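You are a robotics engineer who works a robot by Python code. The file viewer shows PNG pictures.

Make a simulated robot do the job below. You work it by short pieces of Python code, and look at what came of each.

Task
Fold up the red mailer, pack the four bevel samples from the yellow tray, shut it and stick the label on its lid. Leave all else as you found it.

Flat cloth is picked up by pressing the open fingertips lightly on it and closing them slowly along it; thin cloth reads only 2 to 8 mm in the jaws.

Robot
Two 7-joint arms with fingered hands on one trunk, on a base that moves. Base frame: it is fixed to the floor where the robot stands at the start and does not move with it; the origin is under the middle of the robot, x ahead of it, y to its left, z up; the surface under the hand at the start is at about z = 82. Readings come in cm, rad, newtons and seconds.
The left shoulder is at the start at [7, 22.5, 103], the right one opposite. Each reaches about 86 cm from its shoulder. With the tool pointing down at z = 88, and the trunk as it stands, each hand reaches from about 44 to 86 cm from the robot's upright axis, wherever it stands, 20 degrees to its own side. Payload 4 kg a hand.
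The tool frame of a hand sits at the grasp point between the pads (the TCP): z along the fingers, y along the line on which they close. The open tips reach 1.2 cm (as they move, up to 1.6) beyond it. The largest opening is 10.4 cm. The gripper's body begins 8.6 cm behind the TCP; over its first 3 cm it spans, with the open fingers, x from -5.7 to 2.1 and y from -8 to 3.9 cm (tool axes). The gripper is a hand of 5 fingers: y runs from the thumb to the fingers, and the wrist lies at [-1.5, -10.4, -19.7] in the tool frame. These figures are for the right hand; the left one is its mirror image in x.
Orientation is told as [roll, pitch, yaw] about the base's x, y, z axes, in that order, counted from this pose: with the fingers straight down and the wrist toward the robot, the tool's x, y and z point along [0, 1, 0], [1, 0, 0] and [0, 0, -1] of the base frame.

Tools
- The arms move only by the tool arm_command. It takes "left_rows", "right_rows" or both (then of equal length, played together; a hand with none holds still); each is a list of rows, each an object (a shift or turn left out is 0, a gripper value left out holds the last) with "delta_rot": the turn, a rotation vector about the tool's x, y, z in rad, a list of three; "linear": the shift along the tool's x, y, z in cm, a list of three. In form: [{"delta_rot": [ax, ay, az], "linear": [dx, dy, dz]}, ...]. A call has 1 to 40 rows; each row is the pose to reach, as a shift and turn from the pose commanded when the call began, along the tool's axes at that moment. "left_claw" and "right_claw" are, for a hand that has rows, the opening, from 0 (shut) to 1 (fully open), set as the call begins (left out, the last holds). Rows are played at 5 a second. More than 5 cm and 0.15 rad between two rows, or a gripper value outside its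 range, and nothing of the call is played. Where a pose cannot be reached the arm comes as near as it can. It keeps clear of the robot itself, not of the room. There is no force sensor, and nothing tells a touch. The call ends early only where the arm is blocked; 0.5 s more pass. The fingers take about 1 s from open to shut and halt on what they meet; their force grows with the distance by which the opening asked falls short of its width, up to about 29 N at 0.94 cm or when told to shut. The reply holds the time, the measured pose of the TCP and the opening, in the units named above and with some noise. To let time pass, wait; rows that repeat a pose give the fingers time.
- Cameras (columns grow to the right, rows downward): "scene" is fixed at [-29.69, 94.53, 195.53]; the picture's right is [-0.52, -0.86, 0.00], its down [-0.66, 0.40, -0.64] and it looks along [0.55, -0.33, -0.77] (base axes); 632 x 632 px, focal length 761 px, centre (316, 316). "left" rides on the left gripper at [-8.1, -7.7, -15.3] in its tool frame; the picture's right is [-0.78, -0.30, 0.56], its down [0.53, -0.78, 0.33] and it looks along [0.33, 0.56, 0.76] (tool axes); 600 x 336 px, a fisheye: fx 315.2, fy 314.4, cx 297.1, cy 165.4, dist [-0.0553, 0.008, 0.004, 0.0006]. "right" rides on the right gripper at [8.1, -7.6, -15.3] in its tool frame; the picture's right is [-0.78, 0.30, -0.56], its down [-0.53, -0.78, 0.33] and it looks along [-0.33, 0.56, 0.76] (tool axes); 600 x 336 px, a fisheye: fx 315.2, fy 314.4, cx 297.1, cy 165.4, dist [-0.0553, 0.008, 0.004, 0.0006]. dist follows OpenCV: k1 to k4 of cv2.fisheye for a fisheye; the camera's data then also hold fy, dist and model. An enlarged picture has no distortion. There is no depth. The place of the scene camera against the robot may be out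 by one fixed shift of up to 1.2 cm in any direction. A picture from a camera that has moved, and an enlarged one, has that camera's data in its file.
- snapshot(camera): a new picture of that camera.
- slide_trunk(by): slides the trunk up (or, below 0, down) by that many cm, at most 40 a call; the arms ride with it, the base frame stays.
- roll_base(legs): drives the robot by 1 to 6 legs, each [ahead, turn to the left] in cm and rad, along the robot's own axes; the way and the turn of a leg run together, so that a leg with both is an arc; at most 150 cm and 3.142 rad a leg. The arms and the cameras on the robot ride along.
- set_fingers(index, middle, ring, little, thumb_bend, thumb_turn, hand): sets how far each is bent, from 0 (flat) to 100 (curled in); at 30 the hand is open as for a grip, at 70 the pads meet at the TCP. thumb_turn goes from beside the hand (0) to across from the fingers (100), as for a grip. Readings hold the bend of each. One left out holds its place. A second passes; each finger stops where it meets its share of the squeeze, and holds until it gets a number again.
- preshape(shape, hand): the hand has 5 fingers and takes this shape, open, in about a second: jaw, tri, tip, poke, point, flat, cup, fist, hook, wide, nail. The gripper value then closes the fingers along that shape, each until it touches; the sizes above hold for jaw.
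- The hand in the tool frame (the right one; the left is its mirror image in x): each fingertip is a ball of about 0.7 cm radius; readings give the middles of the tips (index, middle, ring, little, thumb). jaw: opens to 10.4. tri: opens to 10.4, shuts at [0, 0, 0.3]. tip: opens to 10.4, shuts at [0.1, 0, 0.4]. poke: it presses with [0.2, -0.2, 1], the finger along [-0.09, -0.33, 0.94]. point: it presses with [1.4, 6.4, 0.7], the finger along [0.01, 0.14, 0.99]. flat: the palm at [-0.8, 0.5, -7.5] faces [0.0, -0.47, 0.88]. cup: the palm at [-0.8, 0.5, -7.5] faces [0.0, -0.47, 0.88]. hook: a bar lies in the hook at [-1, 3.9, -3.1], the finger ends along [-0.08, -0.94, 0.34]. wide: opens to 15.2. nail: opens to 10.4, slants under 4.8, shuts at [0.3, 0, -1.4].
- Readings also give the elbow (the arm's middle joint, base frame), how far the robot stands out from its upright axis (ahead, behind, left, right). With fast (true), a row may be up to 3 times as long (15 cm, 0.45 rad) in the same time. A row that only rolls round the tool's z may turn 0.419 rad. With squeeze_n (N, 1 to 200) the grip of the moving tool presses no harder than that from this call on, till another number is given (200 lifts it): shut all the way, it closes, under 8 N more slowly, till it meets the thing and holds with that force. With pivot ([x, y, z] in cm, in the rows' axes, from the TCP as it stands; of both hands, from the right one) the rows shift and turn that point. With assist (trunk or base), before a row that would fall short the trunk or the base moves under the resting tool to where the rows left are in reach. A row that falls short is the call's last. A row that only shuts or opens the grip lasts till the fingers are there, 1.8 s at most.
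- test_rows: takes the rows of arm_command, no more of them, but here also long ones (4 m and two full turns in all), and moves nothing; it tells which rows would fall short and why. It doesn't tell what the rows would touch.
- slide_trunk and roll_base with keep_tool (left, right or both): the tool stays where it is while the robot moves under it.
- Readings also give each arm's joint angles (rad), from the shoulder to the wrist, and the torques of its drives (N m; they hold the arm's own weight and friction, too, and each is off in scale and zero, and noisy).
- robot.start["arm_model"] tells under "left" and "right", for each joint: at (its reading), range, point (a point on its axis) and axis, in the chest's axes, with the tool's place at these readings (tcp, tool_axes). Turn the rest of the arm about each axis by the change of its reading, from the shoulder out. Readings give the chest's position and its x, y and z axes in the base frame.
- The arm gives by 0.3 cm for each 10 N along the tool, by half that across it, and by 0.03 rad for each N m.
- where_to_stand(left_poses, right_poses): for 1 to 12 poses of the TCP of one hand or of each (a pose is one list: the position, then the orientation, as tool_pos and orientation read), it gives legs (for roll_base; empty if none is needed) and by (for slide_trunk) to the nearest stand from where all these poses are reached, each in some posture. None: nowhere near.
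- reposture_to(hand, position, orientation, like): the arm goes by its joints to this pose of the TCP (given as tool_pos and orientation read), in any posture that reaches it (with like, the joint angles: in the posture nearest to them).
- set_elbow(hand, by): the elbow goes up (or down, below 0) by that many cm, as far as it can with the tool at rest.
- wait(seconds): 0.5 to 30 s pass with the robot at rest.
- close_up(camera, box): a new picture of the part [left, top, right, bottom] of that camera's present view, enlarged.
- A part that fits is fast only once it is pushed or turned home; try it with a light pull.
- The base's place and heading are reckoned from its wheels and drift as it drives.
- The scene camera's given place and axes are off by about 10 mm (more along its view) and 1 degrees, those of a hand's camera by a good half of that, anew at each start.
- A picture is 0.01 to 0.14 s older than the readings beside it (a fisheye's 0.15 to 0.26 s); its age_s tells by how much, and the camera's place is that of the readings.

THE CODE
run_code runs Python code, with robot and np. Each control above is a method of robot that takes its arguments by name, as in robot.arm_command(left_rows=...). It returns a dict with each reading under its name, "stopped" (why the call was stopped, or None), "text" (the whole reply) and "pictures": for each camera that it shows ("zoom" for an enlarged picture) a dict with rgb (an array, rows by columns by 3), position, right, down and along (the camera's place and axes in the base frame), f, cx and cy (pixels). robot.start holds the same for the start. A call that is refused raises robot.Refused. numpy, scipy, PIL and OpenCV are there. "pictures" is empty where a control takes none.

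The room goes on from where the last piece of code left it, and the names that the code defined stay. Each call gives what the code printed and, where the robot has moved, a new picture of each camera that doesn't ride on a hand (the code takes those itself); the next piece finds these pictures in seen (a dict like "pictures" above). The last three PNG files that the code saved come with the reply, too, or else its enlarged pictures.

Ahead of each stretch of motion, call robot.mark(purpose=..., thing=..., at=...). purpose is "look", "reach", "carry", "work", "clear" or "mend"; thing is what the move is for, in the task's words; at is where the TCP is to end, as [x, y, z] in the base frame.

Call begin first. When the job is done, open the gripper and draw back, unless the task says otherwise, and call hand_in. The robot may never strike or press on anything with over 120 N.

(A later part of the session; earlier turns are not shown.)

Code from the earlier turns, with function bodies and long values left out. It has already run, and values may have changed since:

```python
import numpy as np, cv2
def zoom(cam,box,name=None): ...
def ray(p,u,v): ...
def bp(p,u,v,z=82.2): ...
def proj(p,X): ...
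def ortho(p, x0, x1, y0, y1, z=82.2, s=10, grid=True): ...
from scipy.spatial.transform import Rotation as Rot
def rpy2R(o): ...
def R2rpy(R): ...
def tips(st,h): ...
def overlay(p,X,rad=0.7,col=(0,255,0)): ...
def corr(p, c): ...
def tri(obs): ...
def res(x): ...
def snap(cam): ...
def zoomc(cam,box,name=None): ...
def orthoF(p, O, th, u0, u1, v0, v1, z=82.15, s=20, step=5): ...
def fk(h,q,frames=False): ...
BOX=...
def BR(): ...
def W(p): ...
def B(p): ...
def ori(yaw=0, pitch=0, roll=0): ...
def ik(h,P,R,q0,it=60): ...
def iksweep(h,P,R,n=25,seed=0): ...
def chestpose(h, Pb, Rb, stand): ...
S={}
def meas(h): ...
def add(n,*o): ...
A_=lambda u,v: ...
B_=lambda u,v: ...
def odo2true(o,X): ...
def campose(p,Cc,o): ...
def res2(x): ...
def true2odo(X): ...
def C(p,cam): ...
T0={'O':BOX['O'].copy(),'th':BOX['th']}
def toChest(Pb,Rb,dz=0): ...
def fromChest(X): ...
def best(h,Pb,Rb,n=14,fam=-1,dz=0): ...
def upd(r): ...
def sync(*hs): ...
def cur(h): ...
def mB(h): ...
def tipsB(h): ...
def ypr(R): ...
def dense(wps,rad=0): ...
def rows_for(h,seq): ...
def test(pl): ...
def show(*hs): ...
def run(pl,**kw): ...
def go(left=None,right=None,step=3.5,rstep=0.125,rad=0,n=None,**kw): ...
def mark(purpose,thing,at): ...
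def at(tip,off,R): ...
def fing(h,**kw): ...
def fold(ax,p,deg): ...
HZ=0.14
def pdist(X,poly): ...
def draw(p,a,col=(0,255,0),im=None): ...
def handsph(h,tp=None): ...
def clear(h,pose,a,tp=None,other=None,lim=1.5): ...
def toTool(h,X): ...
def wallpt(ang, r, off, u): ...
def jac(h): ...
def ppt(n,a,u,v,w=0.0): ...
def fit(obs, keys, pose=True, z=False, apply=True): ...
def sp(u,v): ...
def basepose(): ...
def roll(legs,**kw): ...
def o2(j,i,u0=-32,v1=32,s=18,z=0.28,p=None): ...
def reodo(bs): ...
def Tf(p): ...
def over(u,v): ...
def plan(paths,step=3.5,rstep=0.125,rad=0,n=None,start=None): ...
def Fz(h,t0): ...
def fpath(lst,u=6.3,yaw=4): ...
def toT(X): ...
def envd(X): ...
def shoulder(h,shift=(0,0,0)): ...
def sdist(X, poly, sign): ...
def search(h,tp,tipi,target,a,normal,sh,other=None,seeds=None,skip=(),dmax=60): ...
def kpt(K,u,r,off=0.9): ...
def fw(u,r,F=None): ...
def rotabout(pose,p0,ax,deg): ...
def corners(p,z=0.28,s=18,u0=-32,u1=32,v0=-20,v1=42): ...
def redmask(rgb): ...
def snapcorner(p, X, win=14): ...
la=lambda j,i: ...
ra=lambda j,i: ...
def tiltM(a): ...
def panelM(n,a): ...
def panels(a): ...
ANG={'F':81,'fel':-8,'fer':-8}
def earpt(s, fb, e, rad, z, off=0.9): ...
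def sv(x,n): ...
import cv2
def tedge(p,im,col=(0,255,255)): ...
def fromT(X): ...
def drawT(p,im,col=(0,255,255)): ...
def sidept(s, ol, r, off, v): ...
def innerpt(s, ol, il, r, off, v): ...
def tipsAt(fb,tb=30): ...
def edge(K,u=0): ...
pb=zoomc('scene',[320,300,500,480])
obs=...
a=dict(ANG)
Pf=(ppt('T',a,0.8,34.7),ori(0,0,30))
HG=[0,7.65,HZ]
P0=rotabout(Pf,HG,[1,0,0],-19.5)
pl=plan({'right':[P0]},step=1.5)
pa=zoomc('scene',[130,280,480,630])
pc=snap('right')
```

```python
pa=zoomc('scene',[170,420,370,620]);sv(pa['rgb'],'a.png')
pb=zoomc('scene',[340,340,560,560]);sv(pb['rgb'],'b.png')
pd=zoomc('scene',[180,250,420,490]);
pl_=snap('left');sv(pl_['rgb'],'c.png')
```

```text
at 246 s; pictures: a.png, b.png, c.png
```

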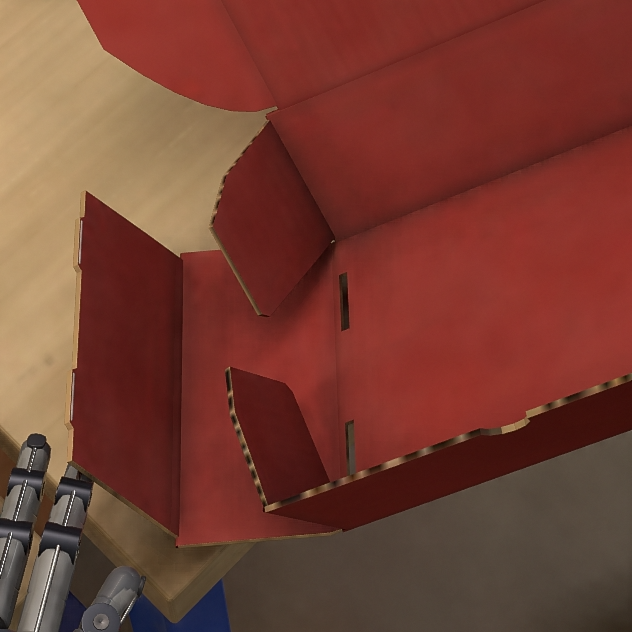

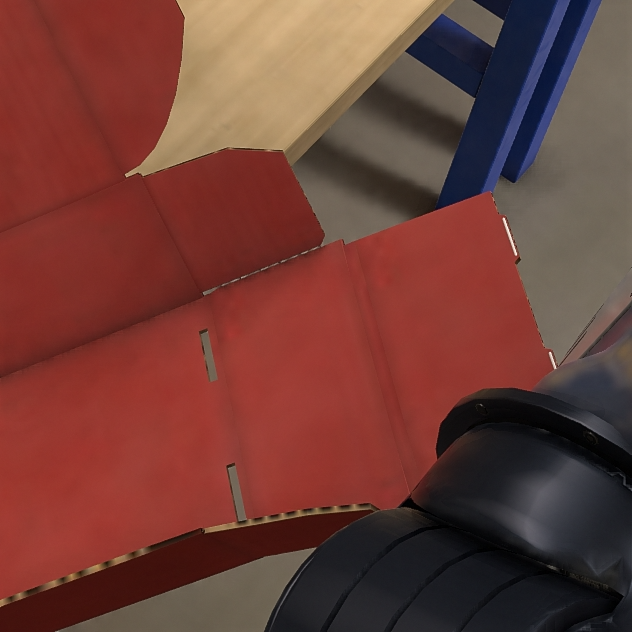

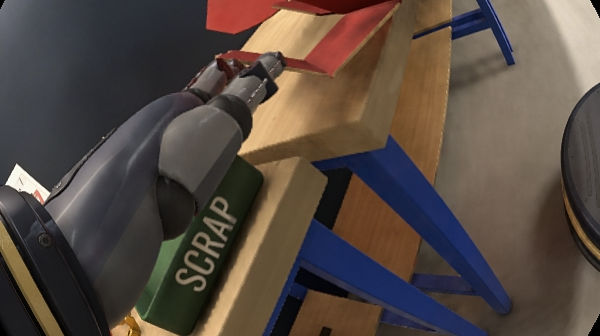

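```python
sv(pd['rgb'],'a.png')
pe=zoomc('right',[220,100,400,280]);sv(pe['rgb'],'b.png')
pf=zoomc('scene',[225,245,325,345]);sv(pf['rgb'],'c.png')
```

```text
at 246 s; pictures: a.png, b.png, c.png
```

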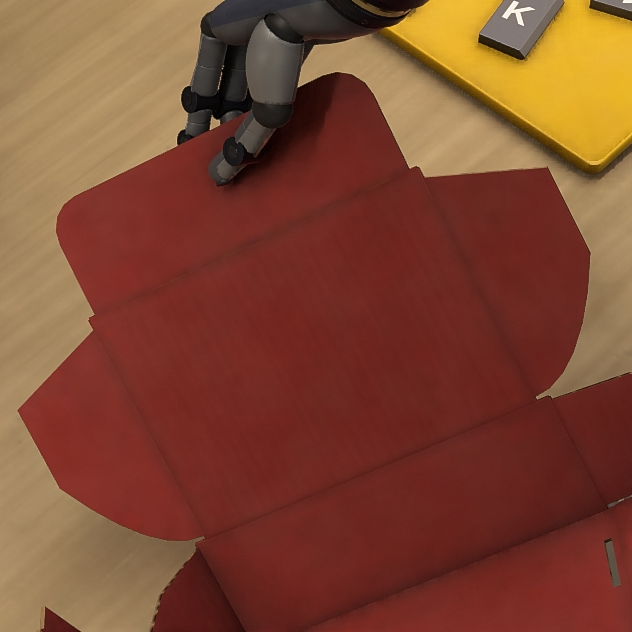

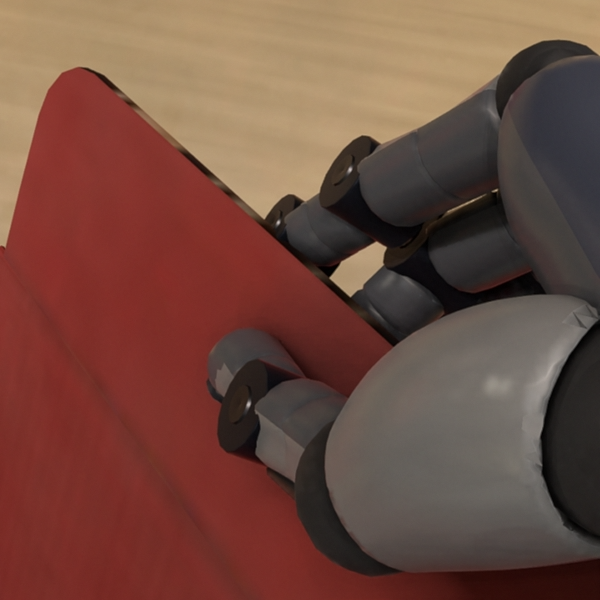

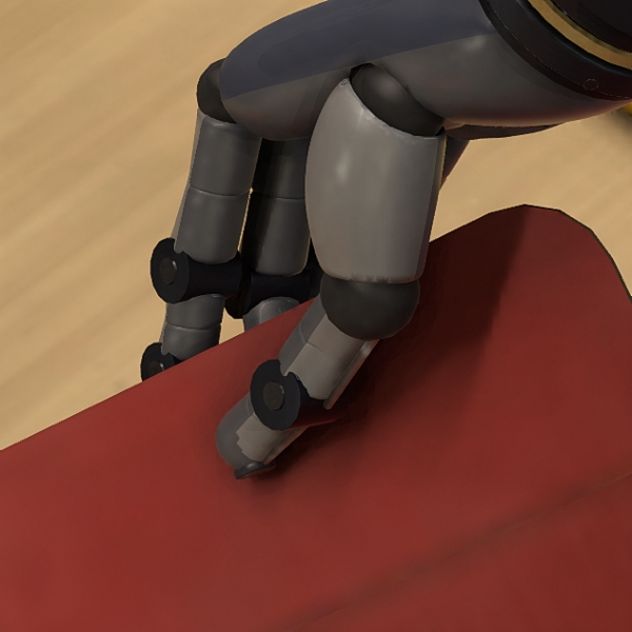

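```python
from scipy.optimize import least_squares
obs6=[(pa,'ol',-19.75,7.8,0.14,181,254),(pa,'ol',-19.75,-7.8,0.14,177,545),(pa,'il',-27.65,7.1,0.14,87,191),(pa,'il',-27.65,-7.1,0.14,75,463),
(pa,'base',-11.25,5.6,0.14,347,272),(pa,'base',-11.25,2.4,0.14,349,329),(pa,'base',-11.25,-2.4,0.14,354,420),(pa,'base',-12,-7.8,0,342,531),
(pb,'ir',27.65,7.1,0.14,490,192),(pb,'or',19.75,7.8,0.14,342,240),(pb,'base',11.25,-2.4,0.14,226,466),(pb,'base',11.7,-2.4,0.14,236,463),(pb,'base',11.25,5.6,0.14,199,333),(pb,'base',11.7,5.6,0.14,208,329),(pb,'base',11.7,2.4,0.14,218,380),
(pa,'F',-11.85,-15.2,0,268,508),(pa,'K',-11.85,15.2,0.14,269,118),(pa,'kel',-19.05,8.35,0,262,316),(pa,'fel',-19.05,-13.45,0,228,369),(pb,'ker',19.05,13.45,0.14,284,152),
(pd,'fl',-17.6,27.25,0.14,19,411),(pd,'fl',-17.6,21.85,0.14,59,487),(pd,'fr',17.6,27.25,0.14,548,168),(pd,'fr',17.6,21.85,0.14,590,254),(pd,'L',-11.1,30.2,0.14,90,320),(pd,'L',11.1,30.2,0.14,419,167),
(pl_,'ol',-19.75,-7.8,0,333,76)]
pr_=snap('right')
obs6+=[(pr_,'fl',-17.6,27.25,0.14,184,171),(pr_,'L',-11.1,30.2,0.14,220,177),(pr_,'il',-27.65,7.1,0.14,107,236),(pr_,'ol',-19.75,7.8,0.14,147,243),(pr_,'T',-9.4,36.9,0.14,240,120)]
keys=['ol','il','F','K','kel','fel','L','T','fl','fr','or']
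def fit6(obs,keys,x0=None):
    def mk(x):
        a=dict(ANG);a['pit']=0;a['rol']=0;a.update(zip(keys,x[6:]*10));return a,Rot.from_rotvec(x[3:6]*0.1).as_matrix(),x[:3]
    def f(x):
        a,Q,t=mk(x);r=[(x[6:]-np.array([ANG.get(k,0)/10 for k in keys]))*0.02]
        for p,n,u,v,w,px,py in obs:
            X=W(Q@ppt(n,a,u,v,w)+t);r.append((proj(p,X)[0]-[px,py])*((X-p['position'])@p['along'])/p['f'])
        return np.concatenate(r)
    s=least_squares(f,np.r_[np.zeros(6) if x0 is None else x0,[ANG.get(k,0)/10 for k in keys]],loss='soft_l1',f_scale=0.2)
    a,Q,t=mk(s.x);print('t',t.round(1),'zyx',Rot.from_matrix(Q).as_euler('ZYX',degrees=True).round(1),{k:round(float(a[k]),1) for k in keys},np.hypot(*s.fun[len(keys):].reshape(-1,2).T).round(2))
    return a,Q,t
aH,QH,tH=fit6(obs6,keys,[-2,-8,5,0,-2,-3])
for n,p in panels(aH).items():
    X=p@QH.T+tH;print(n,'zmin',X[:,2].min().round(1),'T0',toT(X).round(1)[[0,len(X)//2]].tolist())
print(tipsB('right'),tipsB('left'))
```

```text
t [-4.5 -9.2  8.4] zyx [-29.9 -29.1  -9.1] {'ol': 30.4, 'il': 60.1, 'F': 75.0, 'K': 57.4, 'kel': 75.4, 'fel': 75.7, 'L': -3.5, 'T': 1.5, 'fl': 9.5, 'fr': 4.2, 'or': -0.9} [0.16 0.05 0.02 0.1  0.2  0.18 0.1  0.37 0.04 0.08 0.12 0.04 0.06 0.08 0.1  0.05 0.19 0.04 0.09 0.09 0.14 0.11 0.08 0.02 0.15 0.2  0.4  0.51 0.4
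 2.96 3.35 0.43]
base zmin 1.7 T0 [[-21.5, -18.7, 3.8], [5.3, -19.9, 13.3]]
F zmin 3.9 T0 [[-24.8, -17.2, 10.4], [-4.9, -31.2, 15.4]]
K zmin 1.7 T0 [[-11.4, -7.4, 1.7], [6.0, -14.2, 18.2]]
L zmin 7.1 T0 [[-10.0, -2.1, 7.1], [7.7, -2.2, 27.0]]
T zmin 16.5 T0 [[-7.4, 9.1, 16.5], [7.0, 4.4, 30.3]]
fer zmin 15.7 T0 [[-5.0, -31.1, 15.7], [-3.0, -34.6, 23.8]]
ker zmin 13.5 T0 [[5.2, -19.6, 13.5], [10.9, -19.3, 20.5]]
fr zmin 18.0 T0 [[5.5, -13.6, 18.0], [9.1, -13.5, 22.6]]
or zmin 13.3 T0 [[-4.8, -31.4, 15.5], [10.8, -23.9, 17.0]]
ir zmin 17.3 T0 [[1.2, -35.5, 19.3], [15.8, -28.5, 21.1]]
fel zmin 4.0 T0 [[-21.5, -18.8, 4.2], [-21.3, -10.9, 8.7]]
kel zmin 2.0 T0 [[-11.3, -7.2, 2.0], [-17.0, -5.0, 8.7]]
fl zmin 6.9 T0 [[-10.0, -2.0, 7.2], [-13.3, 2.9, 7.5]]
ol zmin 1.6 T0 [[-21.6, -18.8, 3.8], [-17.2, -2.1, 1.8]]
il zmin 2.1 T0 [[-27.4, -13.1, 4.1], [-20.0, 0.7, 8.6]]
[[ 0.289 19.365 24.078]
 [ 1.979 16.515 24.581]
 [ 3.425 18.263 23.541]
 [ 5.393 19.913 23.28 ]
 [ 0.727 17.157 25.854]] [[-26.25   -1.725   7.527]
 [-27.276   0.679   6.677]
 [-29.292   1.658   7.357]
 [-32.697   1.386   7.723]
 [-27.486  -6.968   7.367]]
at 246 s; pictures: none, as the robot has not moved
```

```python
obs7=[o for i,o in enumerate(obs6) if i not in(29,30)]
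def fit6(obs,keys,x0=None,cons=()):
    def mk(x):
        a=dict(ANG);a['pit']=0;a['rol']=0;a.update(zip(keys,x[6:]*10));return a,Rot.from_rotvec(x[3:6]*0.1).as_matrix(),x[:3]
    def f(x):
        a,Q,t=mk(x);r=[(x[6:]-np.array([ANG.get(k,0)/10 for k in keys]))*0.02]
        for p,n,u,v,w,px,py in obs:
            X=W(Q@ppt(n,a,u,v,w)+t);r.append((proj(p,X)[0]-[px,py])*((X-p['position'])@p['along'])/p['f'])
        for n,X,d in cons:
            Y=np.linalg.inv(panelM(n,a))@np.r_[Q.T@(X-t),1];r.append([(Y[2]-HZ-d),0])
        return np.concatenate(r)
    s=least_squares(f,np.r_[np.zeros(6) if x0 is None else x0,[ANG.get(k,0)/10 for k in keys]],loss='soft_l1',f_scale=0.2)
    a,Q,t=mk(s.x);print('t',t.round(1),'zyx',Rot.from_matrix(Q).as_euler('ZYX',degrees=True).round(1),{k:round(float(a[k]),1) for k in keys},np.hypot(*s.fun[len(keys):].reshape(-1,2).T).round(2))
    return a,Q,t
tp=tipsB('right')
aH,QH,tH=fit6(obs7,keys,[-4,-9,8,0,-5,-5],cons=[('T',tp[4],0.84),('T',tp[1],-0.84)])
for X in tp: print((np.linalg.inv(panelM('T',aH))@np.r_[QH.T@(X-tH),1]).round(2))
print({n:round((p@QH.T+tH)[:,2].min(),1) for n,p in panels(aH).items()})
# hand pose in the box's own frame
Ph,Rh=cur('right');Pr,Rr_=QH.T@(Ph-tH),QH.T@Rh
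print(Pr,ypr(Rr_))
tg=fromT([0.5,-8.3,0]);dth=T0['th']-BOX['th'];Qg=Rot.from_rotvec([0,0,dth]).as_matrix();print(tg,np.degrees(dth))
Pg=(tg+Qg@Pr,Qg@Rr_)
Pg2=rotabout(Pg,tg+Qg@np.array(HG),Qg@[1,0,0],89-aH['K']-aH['L'])
for P in(Pg,Pg2):
    b=best('right',*P,n=8);print(P[0].round(1),ypr(P[1]).round(0),[(round(x[0],2),x[1].round(2).tolist(),x[2].round(0).tolist()) for x in b[:1]])
```

```text
t [-4.5 -9.1  8.4] zyx [-30.6 -29.8  -9.1] {'ol': 28.0, 'il': 61.7, 'F': 73.5, 'K': 58.9, 'kel': 74.0, 'fel': 76.2, 'L': -3.1, 'T': -0.7, 'fl': 8.6, 'fr': 1.4, 'or': -0.5} [0.1  0.03 0.05 0.05 0.11 0.12 0.08 0.25 0.05 0.1  0.05 0.04 0.08 0.07 0.09 0.15 0.08 0.01 0.01 0.05 0.09 0.16 0.04 0.03 0.06 0.09 0.41 0.46 0.53
 0.47 0.06 0.43]
[-1.23 35.37 -0.72  1.  ]
[ 1.54 33.54 -0.27  1.  ]
[ 1.33 34.31 -2.64  1.  ]
[ 1.94 35.53 -4.83  1.  ]
[ 0.95 34.78  1.04  1.  ]
{'base': np.float64(1.5), 'F': np.float64(3.7), 'K': np.float64(1.6), 'L': np.float64(7.0), 'T': np.float64(16.7), 'fer': np.float64(15.7), 'ker': np.float64(13.6), 'fr': np.float64(18.2), 'or': np.float64(13.4), 'ir': np.float64(17.5), 'fel': np.float64(4.0), 'kel': np.float64(1.9), 'fl': np.float64(6.8), 'ol': np.float64(1.2), 'il': np.float64(1.5)}
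[ 1.338 21.868 22.75 ] [40.981  6.874 49.849]
[2.655 2.89  0.   ] 7.016585934502561
[ 1.3 24.8 22.7] [48.  7. 50.] [(np.float64(0.58), [1.13, 0.18, -0.84, 0.86, 1.75, -1.11, -0.08], [36.0, 0.0, 30.0])]
[ 3.1 10.2 26.8] [65. 34. 24.] [(np.float64(0.57), [0.82, 0.57, -0.85, 1.95, 1.24, -0.73, 0.25], [49.0, -7.0, 24.0])]
at 246 s; pictures: none, as the robot has not moved
```

```python
from scipy.spatial.transform import Slerp
sl=Slerp([0,1],Rot.from_matrix([QH,Qg]))
piv=np.array([-12,7.65,0.])
def boxpose(s):
    Q=sl(s).as_matrix();c=(QH@piv+tH)*(1-s)+(Qg@piv+tg+[0,0,2.5])*s;return Q,c-Q@piv
def handAt(Q,t): return (t+Q@Pr,Q@Rr_)
aL=dict(aH)
for s in np.linspace(0,1,6):
    Q,t=boxpose(s);print(round(s,1),{n:round((p@Q.T+t)[:,2].min(),1) for n,p in panels(aL).items() if n in('base','ol','or','ir','il')},toT(Q@ppt('il',aL,-27.65,-7.1)+t).round(1))
wR=[handAt(*boxpose(s)) for s in(0.17,0.33,0.5,0.67)]
cl=cur('left');wL=[(cl[0]+[-2.0,-2.0,2.5],cl[1])]
pl=plan({'right':wR,'left':wL},step=1.2,rstep=0.05);print(len(pl['right']),test(pl)[:40])
mark('mend','red mailer',wR[-1][0])
run(pl);show('right')
Q,t=boxpose(0.67)
def draw6(p,a,Q,t,col=(0,255,0)):
    im=np.ascontiguousarray(p['rgb']).copy()
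    for n,poly in panels(a).items():
        X=poly@Q.T+t;X=np.concatenate([np.linspace(X[i],X[(i+1)%len(X)],6) for i in range(len(X))]);px=proj(p,W(X))
        if np.abs(px).max()<5000: cv2.polylines(im,[np.round(px).astype(np.int32)],True,col,1,cv2.LINE_AA)
    return im
pa=zoomc('scene',[150,250,520,620]);sv(draw6(pa,aH,Q,t),'a.png')
pc=snap('right');sv(draw6(pc,aH,Q,t),'c.png')
```

```text
0.0 {'base': np.float64(1.5), 'or': np.float64(13.4), 'ir': np.float64(17.5), 'ol': np.float64(1.2), 'il': np.float64(1.5)} [-29.3  -9.5   9.8]
0.2 {'base': np.float64(1.8), 'or': np.float64(11.3), 'ir': np.float64(14.6), 'ol': np.float64(1.7), 'il': np.float64(2.7)} [-28.  -11.1  11.4]
0.4 {'base': np.float64(2.0), 'or': np.float64(9.1), 'ir': np.float64(11.5), 'ol': np.float64(1.9), 'il': np.float64(3.8)} [-26.3 -12.6  12.6]
0.6 {'base': np.float64(2.2), 'or': np.float64(6.8), 'ir': np.float64(8.4), 'ol': np.float64(2.2), 'il': np.float64(4.8)} [-24.1 -13.9  13.5]
0.8 {'base': np.float64(2.4), 'or': np.float64(4.7), 'ir': np.float64(5.4), 'ol': np.float64(2.4), 'il': np.float64(5.8)} [-21.5 -14.8  14. ]
1.0 {'base': np.float64(2.6), 'or': np.float64(2.6), 'ir': np.float64(2.6), 'ol': np.float64(2.6), 'il': np.float64(6.7)} [-18.6 -15.4  14.1]
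14 every row is in reach
left fingertips at
right TCP [ 1.28 21.78 25.35] ypr [24.8 -6.8 45.2] err [-0.18 -0.23 -0.03] [ 0.2 -0.1 -0.2] open 0.01 bend [54.0, 70.0, 68.0, 48.0, 70.0, 100.0]
   q [1.033, 0.236, -0.73, 1.288, 1.281, -1.189, 0.553] tau [19.53, 0.16, 6.46, 4.02, 0.56, 0.9, 0.14] elbow [38. -1. 28.]
   tips [[-0.69, 23.83, 25.27], [1.59, 22.18, 24.12], [2.45, 23.4, 23.27], [2.83, 26.79, 22.87], [0.54, 22.24, 25.49]]
at 250 s; pictures: scene, a.png, c.png
```

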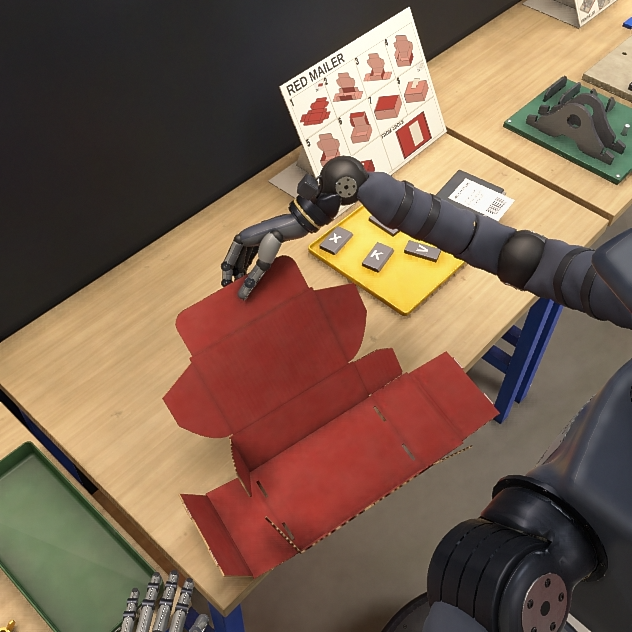

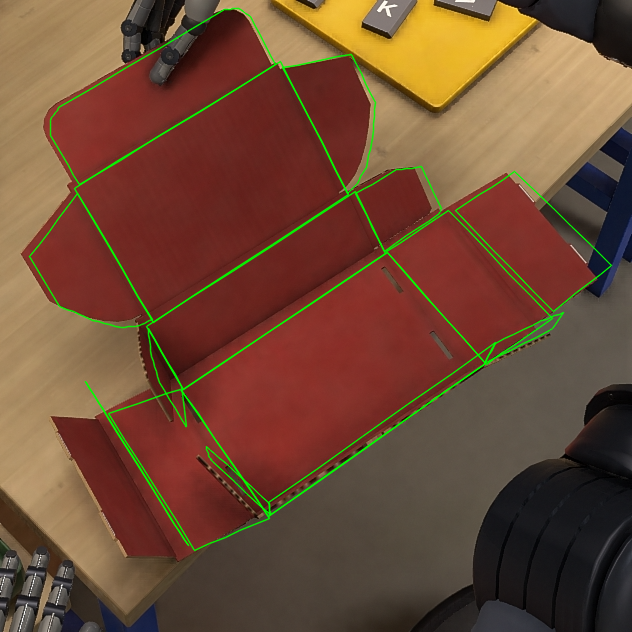

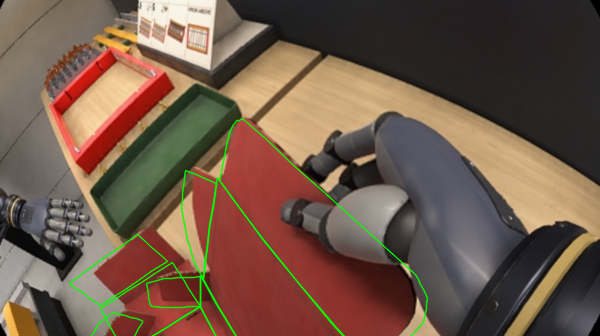

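```python
pa=zoomc('scene',[165,405,345,585]);sv(pa['rgb'],'a.png')
pb=zoomc('scene',[325,300,505,480]);sv(pb['rgb'],'b.png')
pd=zoomc('scene',[155,245,375,465]);sv(pd['rgb'],'c.png')
```

```text
at 250 s; pictures: a.png, b.png, c.png
```

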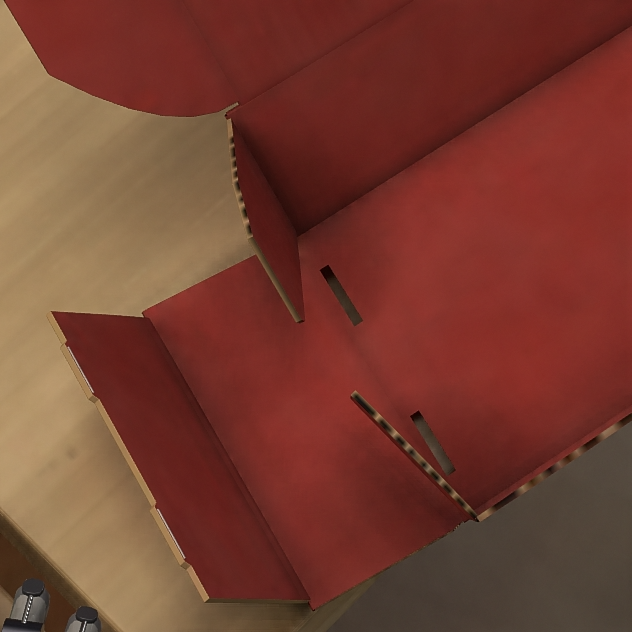

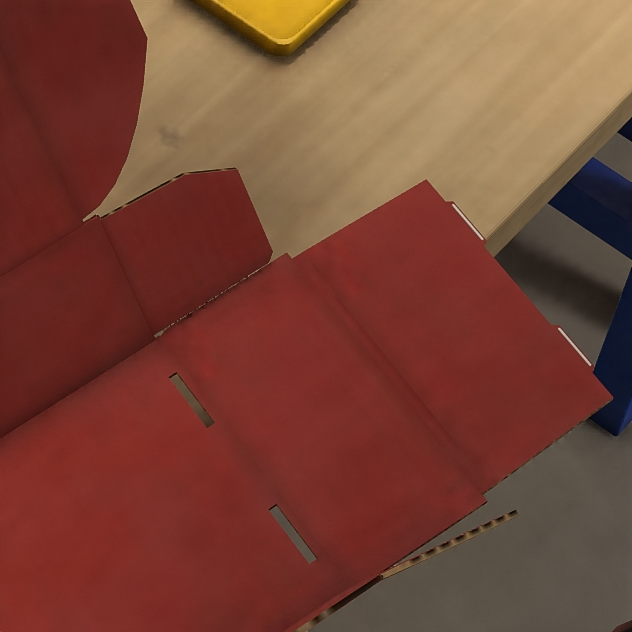

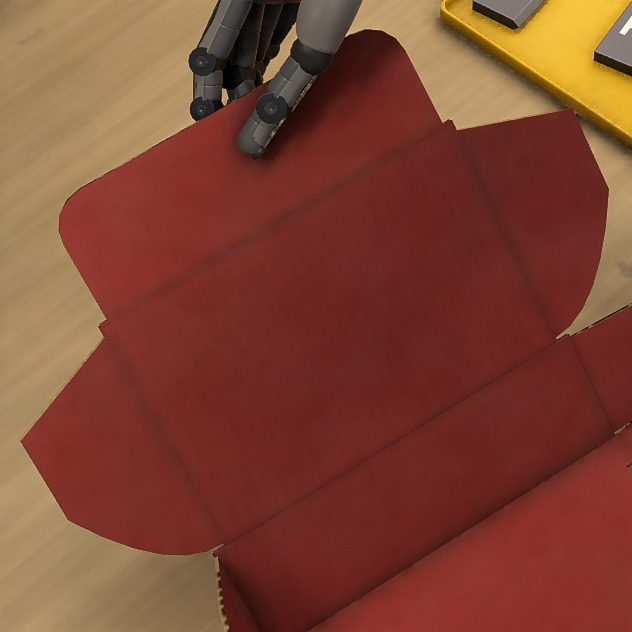

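```python
obs8=[(pa,'ol',-19.75,7.8,0.14,144,314),(pa,'ol',-19.75,-7.8,0.14,314,609),(pa,'il',-27.65,7.1,0.14,54,312),(pa,'il',-27.65,-7.1,0.14,209,600),
(pa,'base',-11.25,5.6,0.14,328,265),(pa,'base',-11.25,2.4,0.14,363,321),(pa,'base',-11.25,-2.4,0.14,418,410),(pa,'base',-11.25,-5.6,0.14,456,470),
(pb,'ir',27.65,7.1,0.14,427,180),(pb,'ir',27.65,-7.1,0.14,613,398),(pb,'or',19.75,7.8,0.14,288,253),(pb,'or',19.75,-7.8,0.14,487,502),(pb,'base',11.25,-2.4,0.14,268,509),(pb,'base',11.7,-2.4,0.14,276,505),(pb,'base',11.25,5.6,0.14,168,377),(pb,'base',11.7,5.6,0.14,177,373),
(pa,'F',-11.85,-15.2,0,478,517),(pa,'K',-11.85,15.2,0.14,228,115),(pa,'kel',-19.05,8.35,0,300,321),(pa,'fel',-19.05,-13.45,0,354,395),(pb,'ker',19.05,13.45,0.14,236,169),
(pd,'fl',-17.6,27.25,0.14,22,441),(pd,'fl',-17.6,21.85,0.14,69,519),(pd,'fr',17.6,27.25,0.14,573,110),(pd,'fr',17.6,21.85,0.14,609,189),(pd,'L',-11.1,30.2,0.14,100,325),(pd,'L',11.1,30.2,0.14,451,121),
(pc,'il',-27.65,7.1,0.14,94,270),(pc,'ol',-19.75,7.8,0.14,152,227),(pc,'fl',-17.6,27.25,0.14,190,172),(pc,'T',-9.4,36.9,0.14,241,120)]
tp=tipsB('right')
aH,QH,tH=fit6(obs8,keys,np.r_[t,Rot.from_matrix(Q).as_rotvec()*10],cons=[('T',tp[4],0.84),('T',tp[1],-0.84)])
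for X in tp: print((np.linalg.inv(panelM('T',aH))@np.r_[QH.T@(X-tH),1]).round(2))
print({n:round(float((p@QH.T+tH)[:,2].min()),1) for n,p in panels(aH).items()})
sv(draw6(pc,aH,QH,tH),'c.png')
Ph,Rh=cur('right');Pr,Rr_=QH.T@(Ph-tH),QH.T@Rh
print(Pr,ypr(Rr_))
```

```text
t [ 0.6 -0.6  3.1] zyx [-6.7 -8.8  4.9] {'ol': 23.0, 'il': 43.4, 'F': 76.5, 'K': 51.8, 'kel': 74.5, 'fel': 75.9, 'L': -0.9, 'T': -12.9, 'fl': 3.5, 'fr': 1.8, 'or': 0.2} [0.42 0.36 0.15 0.4  0.2  0.25 0.21 0.23 0.16 0.02 0.12 0.08 0.1  0.05 0.15 0.09 0.08 0.17 0.03 0.05 0.05 0.26 0.13 0.15 0.04 0.03 0.22 8.05 5.06
 1.15 0.73 0.32 0.2 ]
[-0.7  35.19 -0.32  1.  ]
[ 1.56 33.15 -0.5   1.  ]
[ 2.13 33.47 -2.08  1.  ]
[ 2.05 35.7  -4.69  1.  ]
[ 0.73 34.14  0.66  1.  ]
{'base': 0.7, 'F': 0.7, 'K': 2.0, 'L': 8.4, 'T': 20.7, 'fer': 4.7, 'ker': 6.0, 'fr': 12.0, 'or': 4.4, 'ir': 5.7, 'fel': 1.1, 'kel': 2.3, 'fl': 8.7, 'ol': 0.7, 'il': 2.9}
[ 1.647 24.433 20.285] [31.484 -6.506 55.471]
at 250 s; pictures: c.png
```

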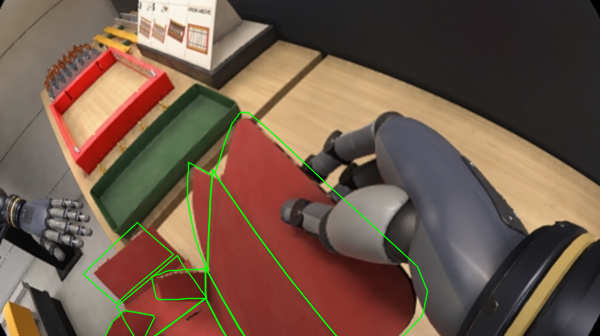

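```python
pe=zoomc('right',[70,100,300,330]);sv(pe['rgb'],'a.png')
pl_=snap('left');sv(pl_['rgb'],'b.png')
```

```text
at 250 s; pictures: a.png, b.png
```

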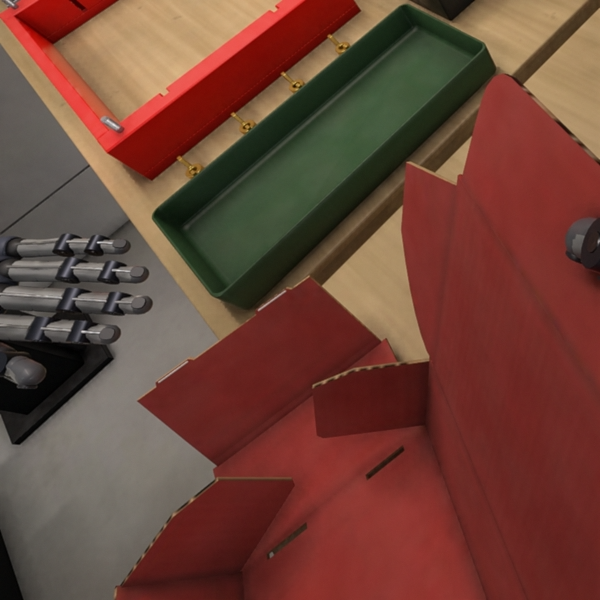

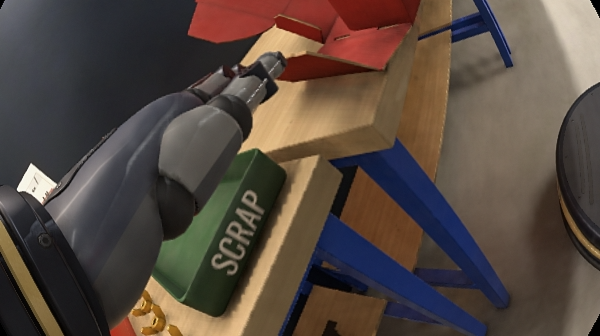

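```python
obs9=obs8[:27]+[(pe,'il',-27.65,7.1,0.14,309,278),(pe,'il',-27.65,-7.1,0.14,138,401),(pe,'ol',-19.75,7.8,0.14,386,339),(pe,'ol',-19.75,-7.8,0.14,213,471),(pe,'fl',-17.6,27.25,0.14,407,163),(pe,'L',-11.1,30.2,0.14,458,177),(pe,'base',-11.47,5.6,0.14,402,449),(pe,'base',-11.47,2.4,0.14,368,477),(pe,'T',-9.35,36.9,0.14,498,74),(pl_,'ol',-19.75,-7.8,0,384,69)]
aH,QH,tH=fit6(obs9,keys,np.r_[t,Rot.from_matrix(Q).as_rotvec()*10])
for X in tp: print((np.linalg.inv(panelM('T',aH))@np.r_[QH.T@(X-tH),1]).round(2))
print({n:round(float((p@QH.T+tH)[:,2].min()),1) for n,p in panels(aH).items()})
sv(draw6(pe,aH,QH,tH),'c.png')
Ph,Rh=cur('right');Pr,Rr_=QH.T@(Ph-tH),QH.T@Rh
print(Pr,ypr(Rr_))
```

```text
t [ 0.9 -0.4  2.6] zyx [-7.2 -9.7  2.8] {'ol': 14.0, 'il': 53.0, 'F': 72.2, 'K': 53.4, 'kel': 73.8, 'fel': 75.7, 'L': -0.8, 'T': -4.6, 'fl': 5.5, 'fr': 1.5, 'or': -0.8} [0.04 0.04 0.13 0.09 0.17 0.16 0.1  0.08 0.06 0.08 0.12 0.09 0.07 0.11 0.17 0.1  0.06 0.06 0.05 0.07 0.02 0.06 0.1  0.03 0.07 0.16 0.11 0.16 0.17
 0.25 0.09 0.23 0.21 0.36 0.07 0.19 0.3 ]
[-0.73 35.49 -0.02  1.  ]
[ 1.51 33.43  0.05  1.  ]
[ 2.06 33.52 -1.57  1.  ]
[ 1.94 35.38 -4.47  1.  ]
[ 0.71 34.57  1.08  1.  ]
{'base': 0.3, 'F': 0.3, 'K': 1.1, 'L': 7.4, 'T': 19.7, 'fer': 4.7, 'ker': 5.4, 'fr': 11.4, 'or': 4.4, 'ir': 5.7, 'fel': 0.7, 'kel': 1.4, 'fl': 7.6, 'ol': 0.3, 'il': 1.2}
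[ 1.624 23.348 21.734] [35.408 -2.306 55.046]
at 250 s; pictures: c.png
```

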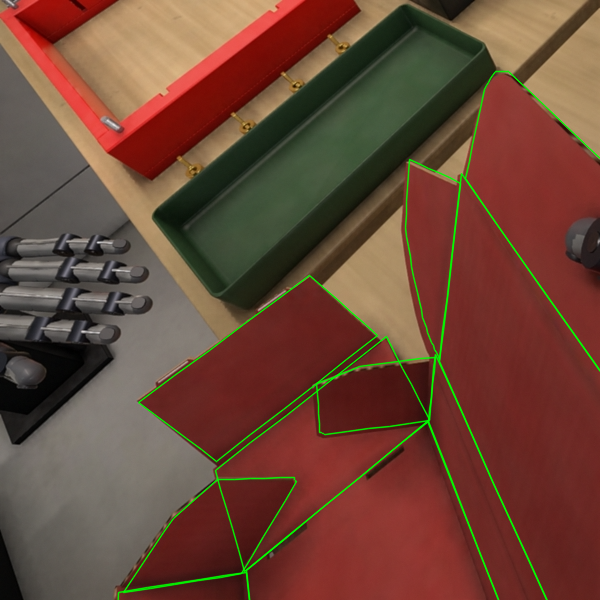

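```python
tg=fromT([0.5,-7.8,0]);Qg=Rot.from_rotvec([0,0,dth+np.radians(1.5)]).as_matrix()
sl=Slerp([0,1],Rot.from_matrix([QH,Qg]))
def boxpose(s):
    Q=sl(s).as_matrix();c=(QH@piv+tH)*(1-s)+(Qg@piv+tg+[0,0,0.2])*s+[0,0,1.0*np.sin(np.pi*s)];return Q,c-Q@piv
wR=[handAt(*boxpose(s)) for s in(0.25,0.5,0.75,1.0)]
pl=plan({'right':wR},step=1.0,rstep=0.04);print(len(pl['right']),test(pl)[:40],wR[-1][0],ypr(wR[-1][1]))
mark('mend','red mailer',wR[-1][0])
run(pl);show('right')
Q,t=boxpose(1)
pa=zoomc('scene',[165,400,345,580]);sv(draw6(pa,aH,Q,t),'a.png')
pb=zoomc('scene',[300,300,480,480]);sv(draw6(pb,aH,Q,t),'b.png')
pe=zoomc('right',[70,100,300,330]);sv(draw6(pe,aH,Q,t),'c.png')
```

```text
11 every row is in reach
right fingertips a [ 0.742 26.718 21.934] [43.924 -2.306 55.046]
right TCP [ 0.75 26.45 22.03] ypr [44.  -2.2 54.9] err [ 0.01 -0.27  0.1 ] [ 0.1 -0.  -0. ] open 0.01 bend [54.0, 71.0, 68.0, 48.0, 70.0, 100.0]
   q [1.353, -0.099, -0.597, 0.117, 1.656, -1.337, -0.393] tau [21.94, -1.15, 1.26, 5.6, 1.03, -0.18, 0.09] elbow [27.  2. 38.]
   tips [[-1.7, 27.9, 22.24], [0.67, 26.78, 20.78], [1.09, 28.16, 19.74], [0.46, 31.49, 19.17], [-0.17, 26.64, 22.42]]
at 253 s; pictures: scene, a.png, b.png, c.png
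```

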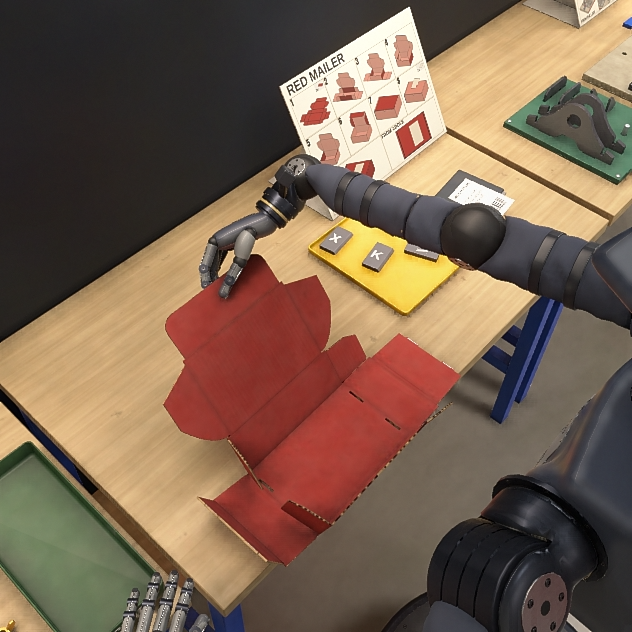

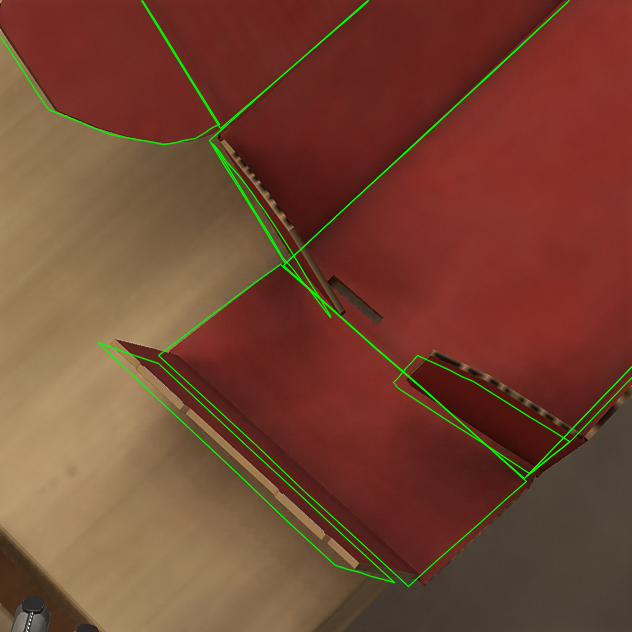

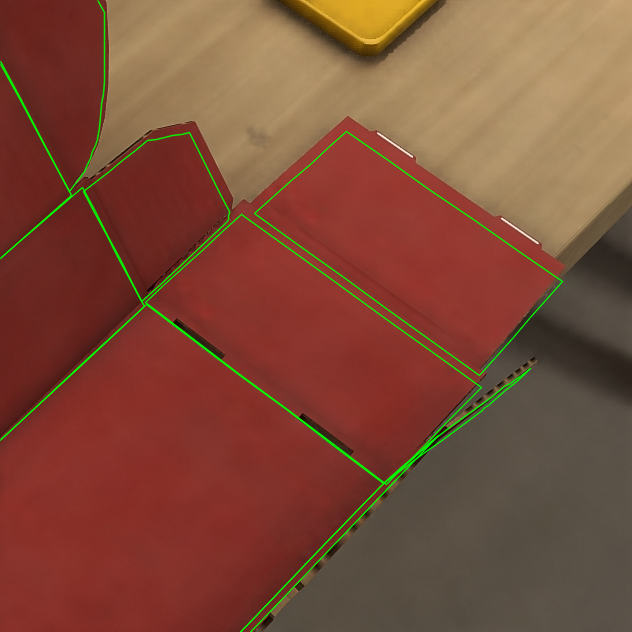

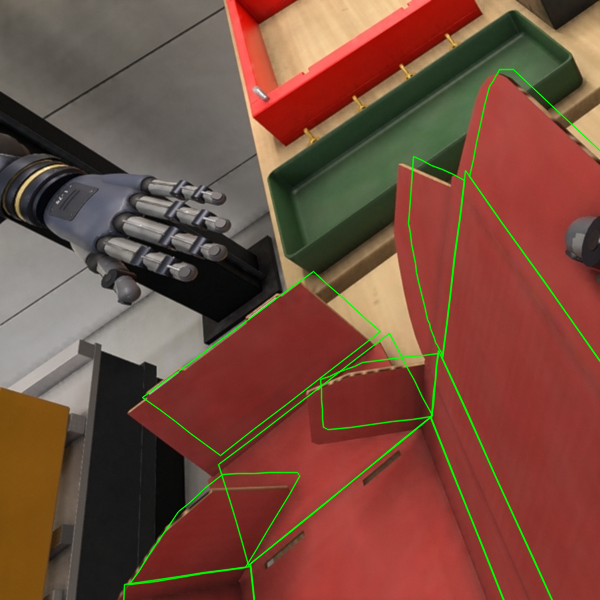

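```python
pd=zoomc('scene',[150,240,370,460]);sv(pd['rgb'],'c.png');sv(pa['rgb'],'a.png');sv(pb['rgb'],'b.png')
```

```text
at 253 s; pictures: c.png, a.png, b.png
```

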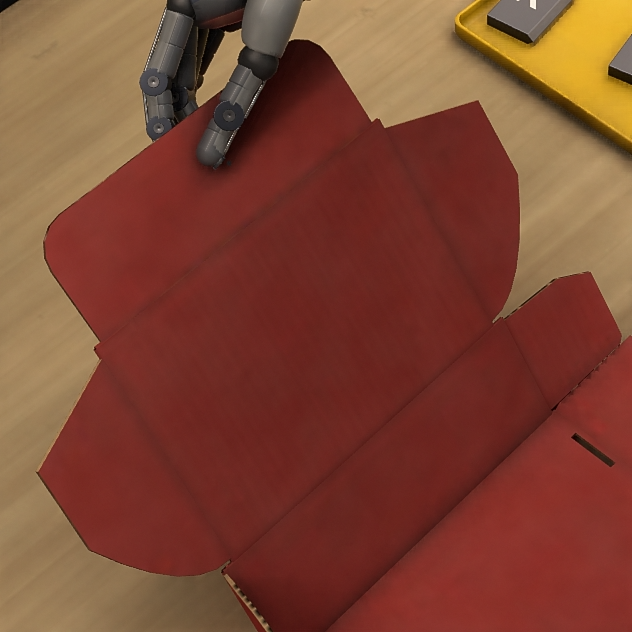

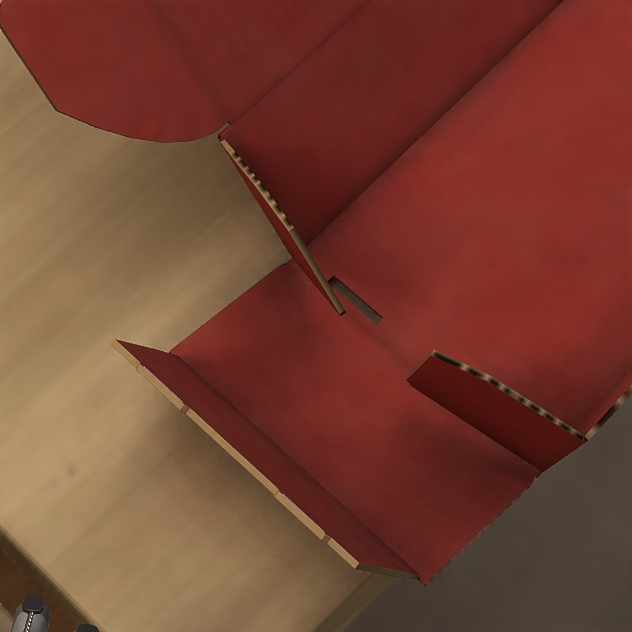

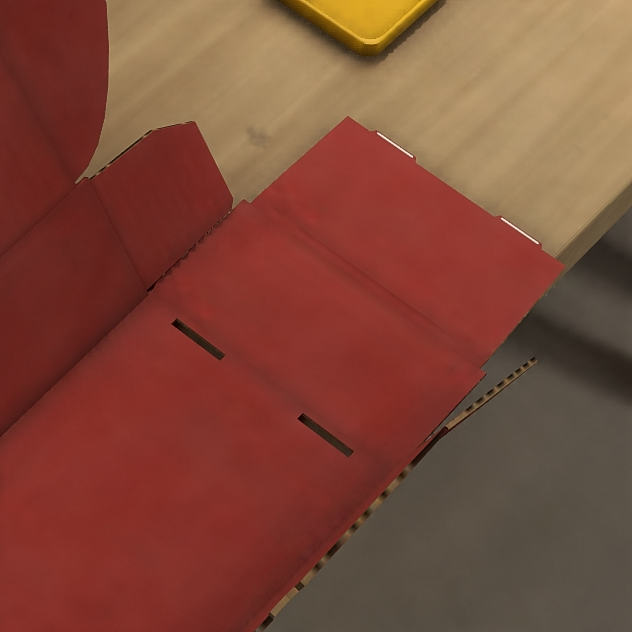

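```python
obs=[(pa,'ol',-19.75,7.8,0.14,171,353),(pa,'ol',-19.75,-7.8,0.14,424,584),(pa,'il',-27.65,7.1,0.14,117,340),(pa,'il',-27.65,-7.1,0.14,361,564),
(pa,'base',-11.25,5.6,0.14,336,275),(pa,'base',-11.25,2.4,0.14,384,317),
(pb,'ir',27.65,7.1,0.14,348,116),(pb,'ir',27.65,-7.1,0.14,564,267),(pb,'or',19.75,7.8,0.14,244,199),(pb,'or',19.75,-7.8,0.14,486,374),(pb,'base',11.25,-2.4,0.14,297,420),(pb,'base',11.7,-2.4,0.14,303,413),(pb,'base',11.25,5.6,0.14,171,324),(pb,'base',11.7,5.6,0.14,177,318),
(pa,'F',-11.85,-15.2,0,586,438),(pa,'K',-11.85,15.2,0.14,221,138),(pa,'kel',-19.05,8.35,0,342,313),(pa,'fel',-19.05,-13.45,0,434,353),(pb,'ker',19.05,13.45,0.14,194,122),
(pd,'fl',-17.6,27.25,0.14,38,473),(pd,'fl',-17.6,21.85,0.14,91,550),(pd,'fr',17.6,27.25,0.14,478,100),(pd,'fr',17.6,21.85,0.14,518,175),(pd,'L',-11.1,30.2,0.14,95,349),(pd,'L',11.1,30.2,0.14,379,120),
(pe,'il',-27.65,7.1,0.14,301,280),(pe,'il',-27.65,-7.1,0.14,128,410),(pe,'ol',-19.75,7.8,0.14,383,342),(pe,'fl',-17.6,27.25,0.14,400,164),(pe,'L',-11.1,30.2,0.14,452,177),(pe,'base',-11.47,5.6,0.14,398,453),(pe,'base',-11.47,2.4,0.14,364,482),(pe,'T',-9.35,36.9,0.14,495,73)]
aH,QH,tH=fit6(obs,keys,np.r_[t,Rot.from_matrix(Q).as_rotvec()*10])
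print({n:round(float((p@QH.T+tH)[:,2].min()),1) for n,p in panels(aH).items()})
ANG.update({k:aH[k] for k in keys})
z=Rot.from_matrix(QH).as_euler('ZYX')[0]
BOX['O']=W([tH[0],tH[1],0]);BOX['th']=BOX['th']+z
print(Tf([0,0,0]),np.degrees(BOX['th']-T0['th']));show('left','right')
```

```text
t [3.1 3.2 0.5] zyx [ 9.5 -0.3  0.9] {'ol': 14.1, 'il': 53.3, 'F': 72.8, 'K': 52.9, 'kel': 73.2, 'fel': 76.0, 'L': -1.5, 'T': -6.2, 'fl': 5.7, 'fr': 1.2, 'or': -0.8} [0.05 0.19 0.06 0.04 0.11 0.19 0.07 0.13 0.13 0.07 0.11 0.05 0.13 0.13 0.1  0.04 0.   0.02 0.02 0.09 0.05 0.05 0.02 0.12 0.08 0.05 0.21 0.36 0.32
 0.31 0.46 0.18 0.31]
{'base': 0.5, 'F': 0.5, 'K': 0.7, 'L': 6.8, 'T': 18.7, 'fer': 0.6, 'ker': 1.1, 'fr': 7.2, 'or': 0.5, 'ir': 0.5, 'fel': 0.8, 'kel': 1.0, 'fl': 7.0, 'ol': 0.4, 'il': 2.6}
[ 0.981 -8.005  0.   ] 2.501145501401617
left TCP [-39.73  -4.86   3.88] ypr [-55.5  22.2   4.5] err [-0.12 -0.03  0.07] [0.5 0.1 0.4] open 0.0 bend [0.0, 1.0, 0.0, 0.0, 32.0, 0.0]
   q [-0.649, 0.934, 0.45, 1.602, 2.143, -1.044, -1.651] tau [1.96, 9.54, 6.12, 3.29, 1.05, -0.05, 0.07] elbow [-47. -43.  27.]
   tips [[-32.23, -1.77, 9.69], [-32.76, 0.78, 9.37], [-34.59, 2.08, 10.05], [-37.99, 2.37, 10.42], [-34.23, -6.73, 10.05]]
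right TCP [ 1.52 23.28 22.03] ypr [34.5 -2.2 54.9] err [-0.04 -0.27  0.1 ] [ 0.1 -0.1 -0. ] open 0.01 bend [54.0, 71.0, 68.0, 48.0, 70.0, 100.0]
   q [1.353, -0.099, -0.597, 0.117, 1.656, -1.337, -0.393] tau [21.94, -1.15, 1.26, 5.6, 1.03, -0.18, 0.09] elbow [23. -5. 38.]
   tips [[-0.65, 25.11, 22.24], [1.5, 23.61, 20.78], [2.14, 24.91, 19.74], [2.07, 28.3, 19.17], [0.65, 23.61, 22.42]]
at 253 s; pictures: none, as the robot has not moved
```

```python
c0=cur('right');P0=(c0[0]+[0,-0.25,-0.5],c0[1]);HG=[0,7.65,0.25]
wR=[P0]+[rotabout(P0,HG,[1,0,0],d) for d in(7,14,22)]
pl=plan({'right':wR},step=1.5,rstep=0.05);print(len(pl['right']),test(pl)[:40])
mark('work','red mailer back wall',wR[-1][0])
run(pl);show('right');tR0=np.array(S['right_joint torques'])
ANG['K']=75
pa=zoomc('scene',[150,260,490,600]);sv(draw(pa,ANG),'a.png')
pe=snap('right');sv(draw(pe,ANG),'c.png')
```

```text
11 every row is in reach
right fingertips a
right TCP [ 1.45 14.07 25.89] ypr [52.3 21.6 39.7] err [-0.1  -0.15  0.14] [0.1 0.1 0. ] open 0.01 bend [53.0, 71.0, 68.0, 48.0, 70.0, 100.0]
   q [0.897, 0.314, -0.679, 1.45, 1.51, -1.075, 0.047] tau [18.26, -0.43, 6.22, 4.27, 0.74, 0.83, -0.07] elbow [ 36. -13.  24.]
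   tips [[-0.8, 15.8, 26.84], [1.51, 14.77, 24.87], [2.06, 16.44, 24.37], [1.99, 19.8, 25.12], [0.75, 14.32, 26.56]]
at 256 s; pictures: scene, a.png, c.png
```

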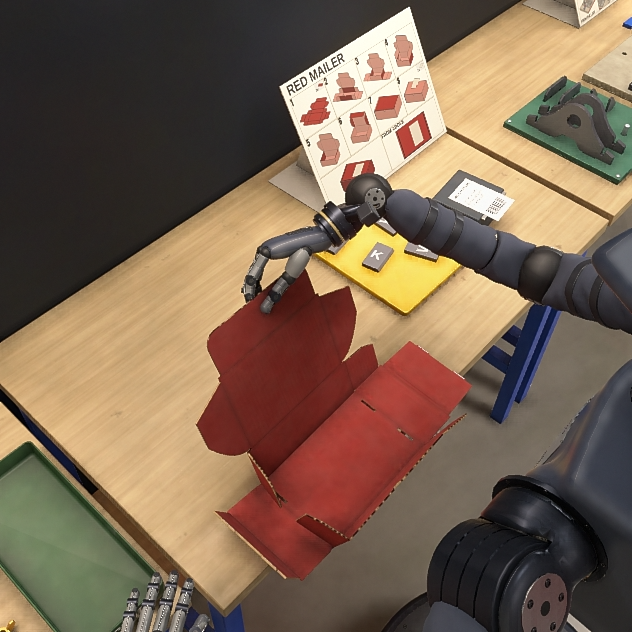

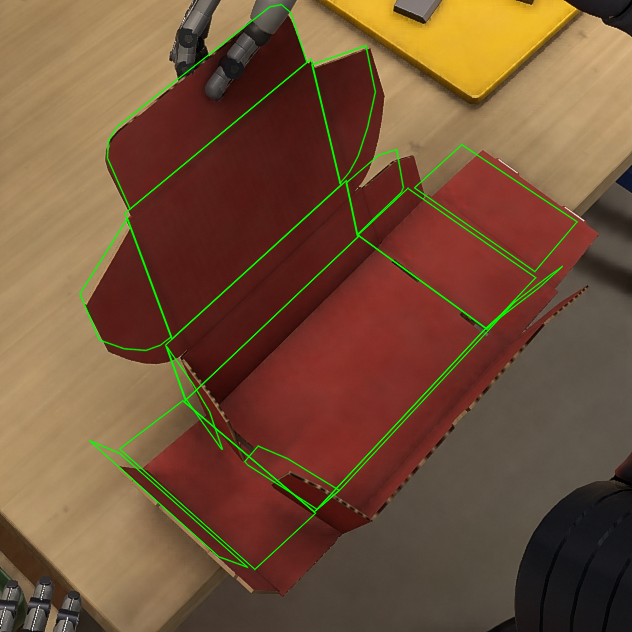

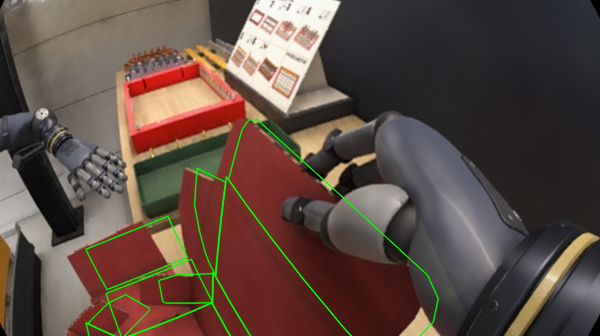

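```python
pa=zoomc('scene',[195,410,375,590]);sv(pa['rgb'],'a.png')
pb=zoomc('scene',[300,275,480,455]);sv(pb['rgb'],'b.png')
pe=zoomc('right',[60,106,290,336]);sv(pe['rgb'],'c.png')
pl_=snap('left')
```

```text
at 256 s; pictures: a.png, b.png, c.png
```

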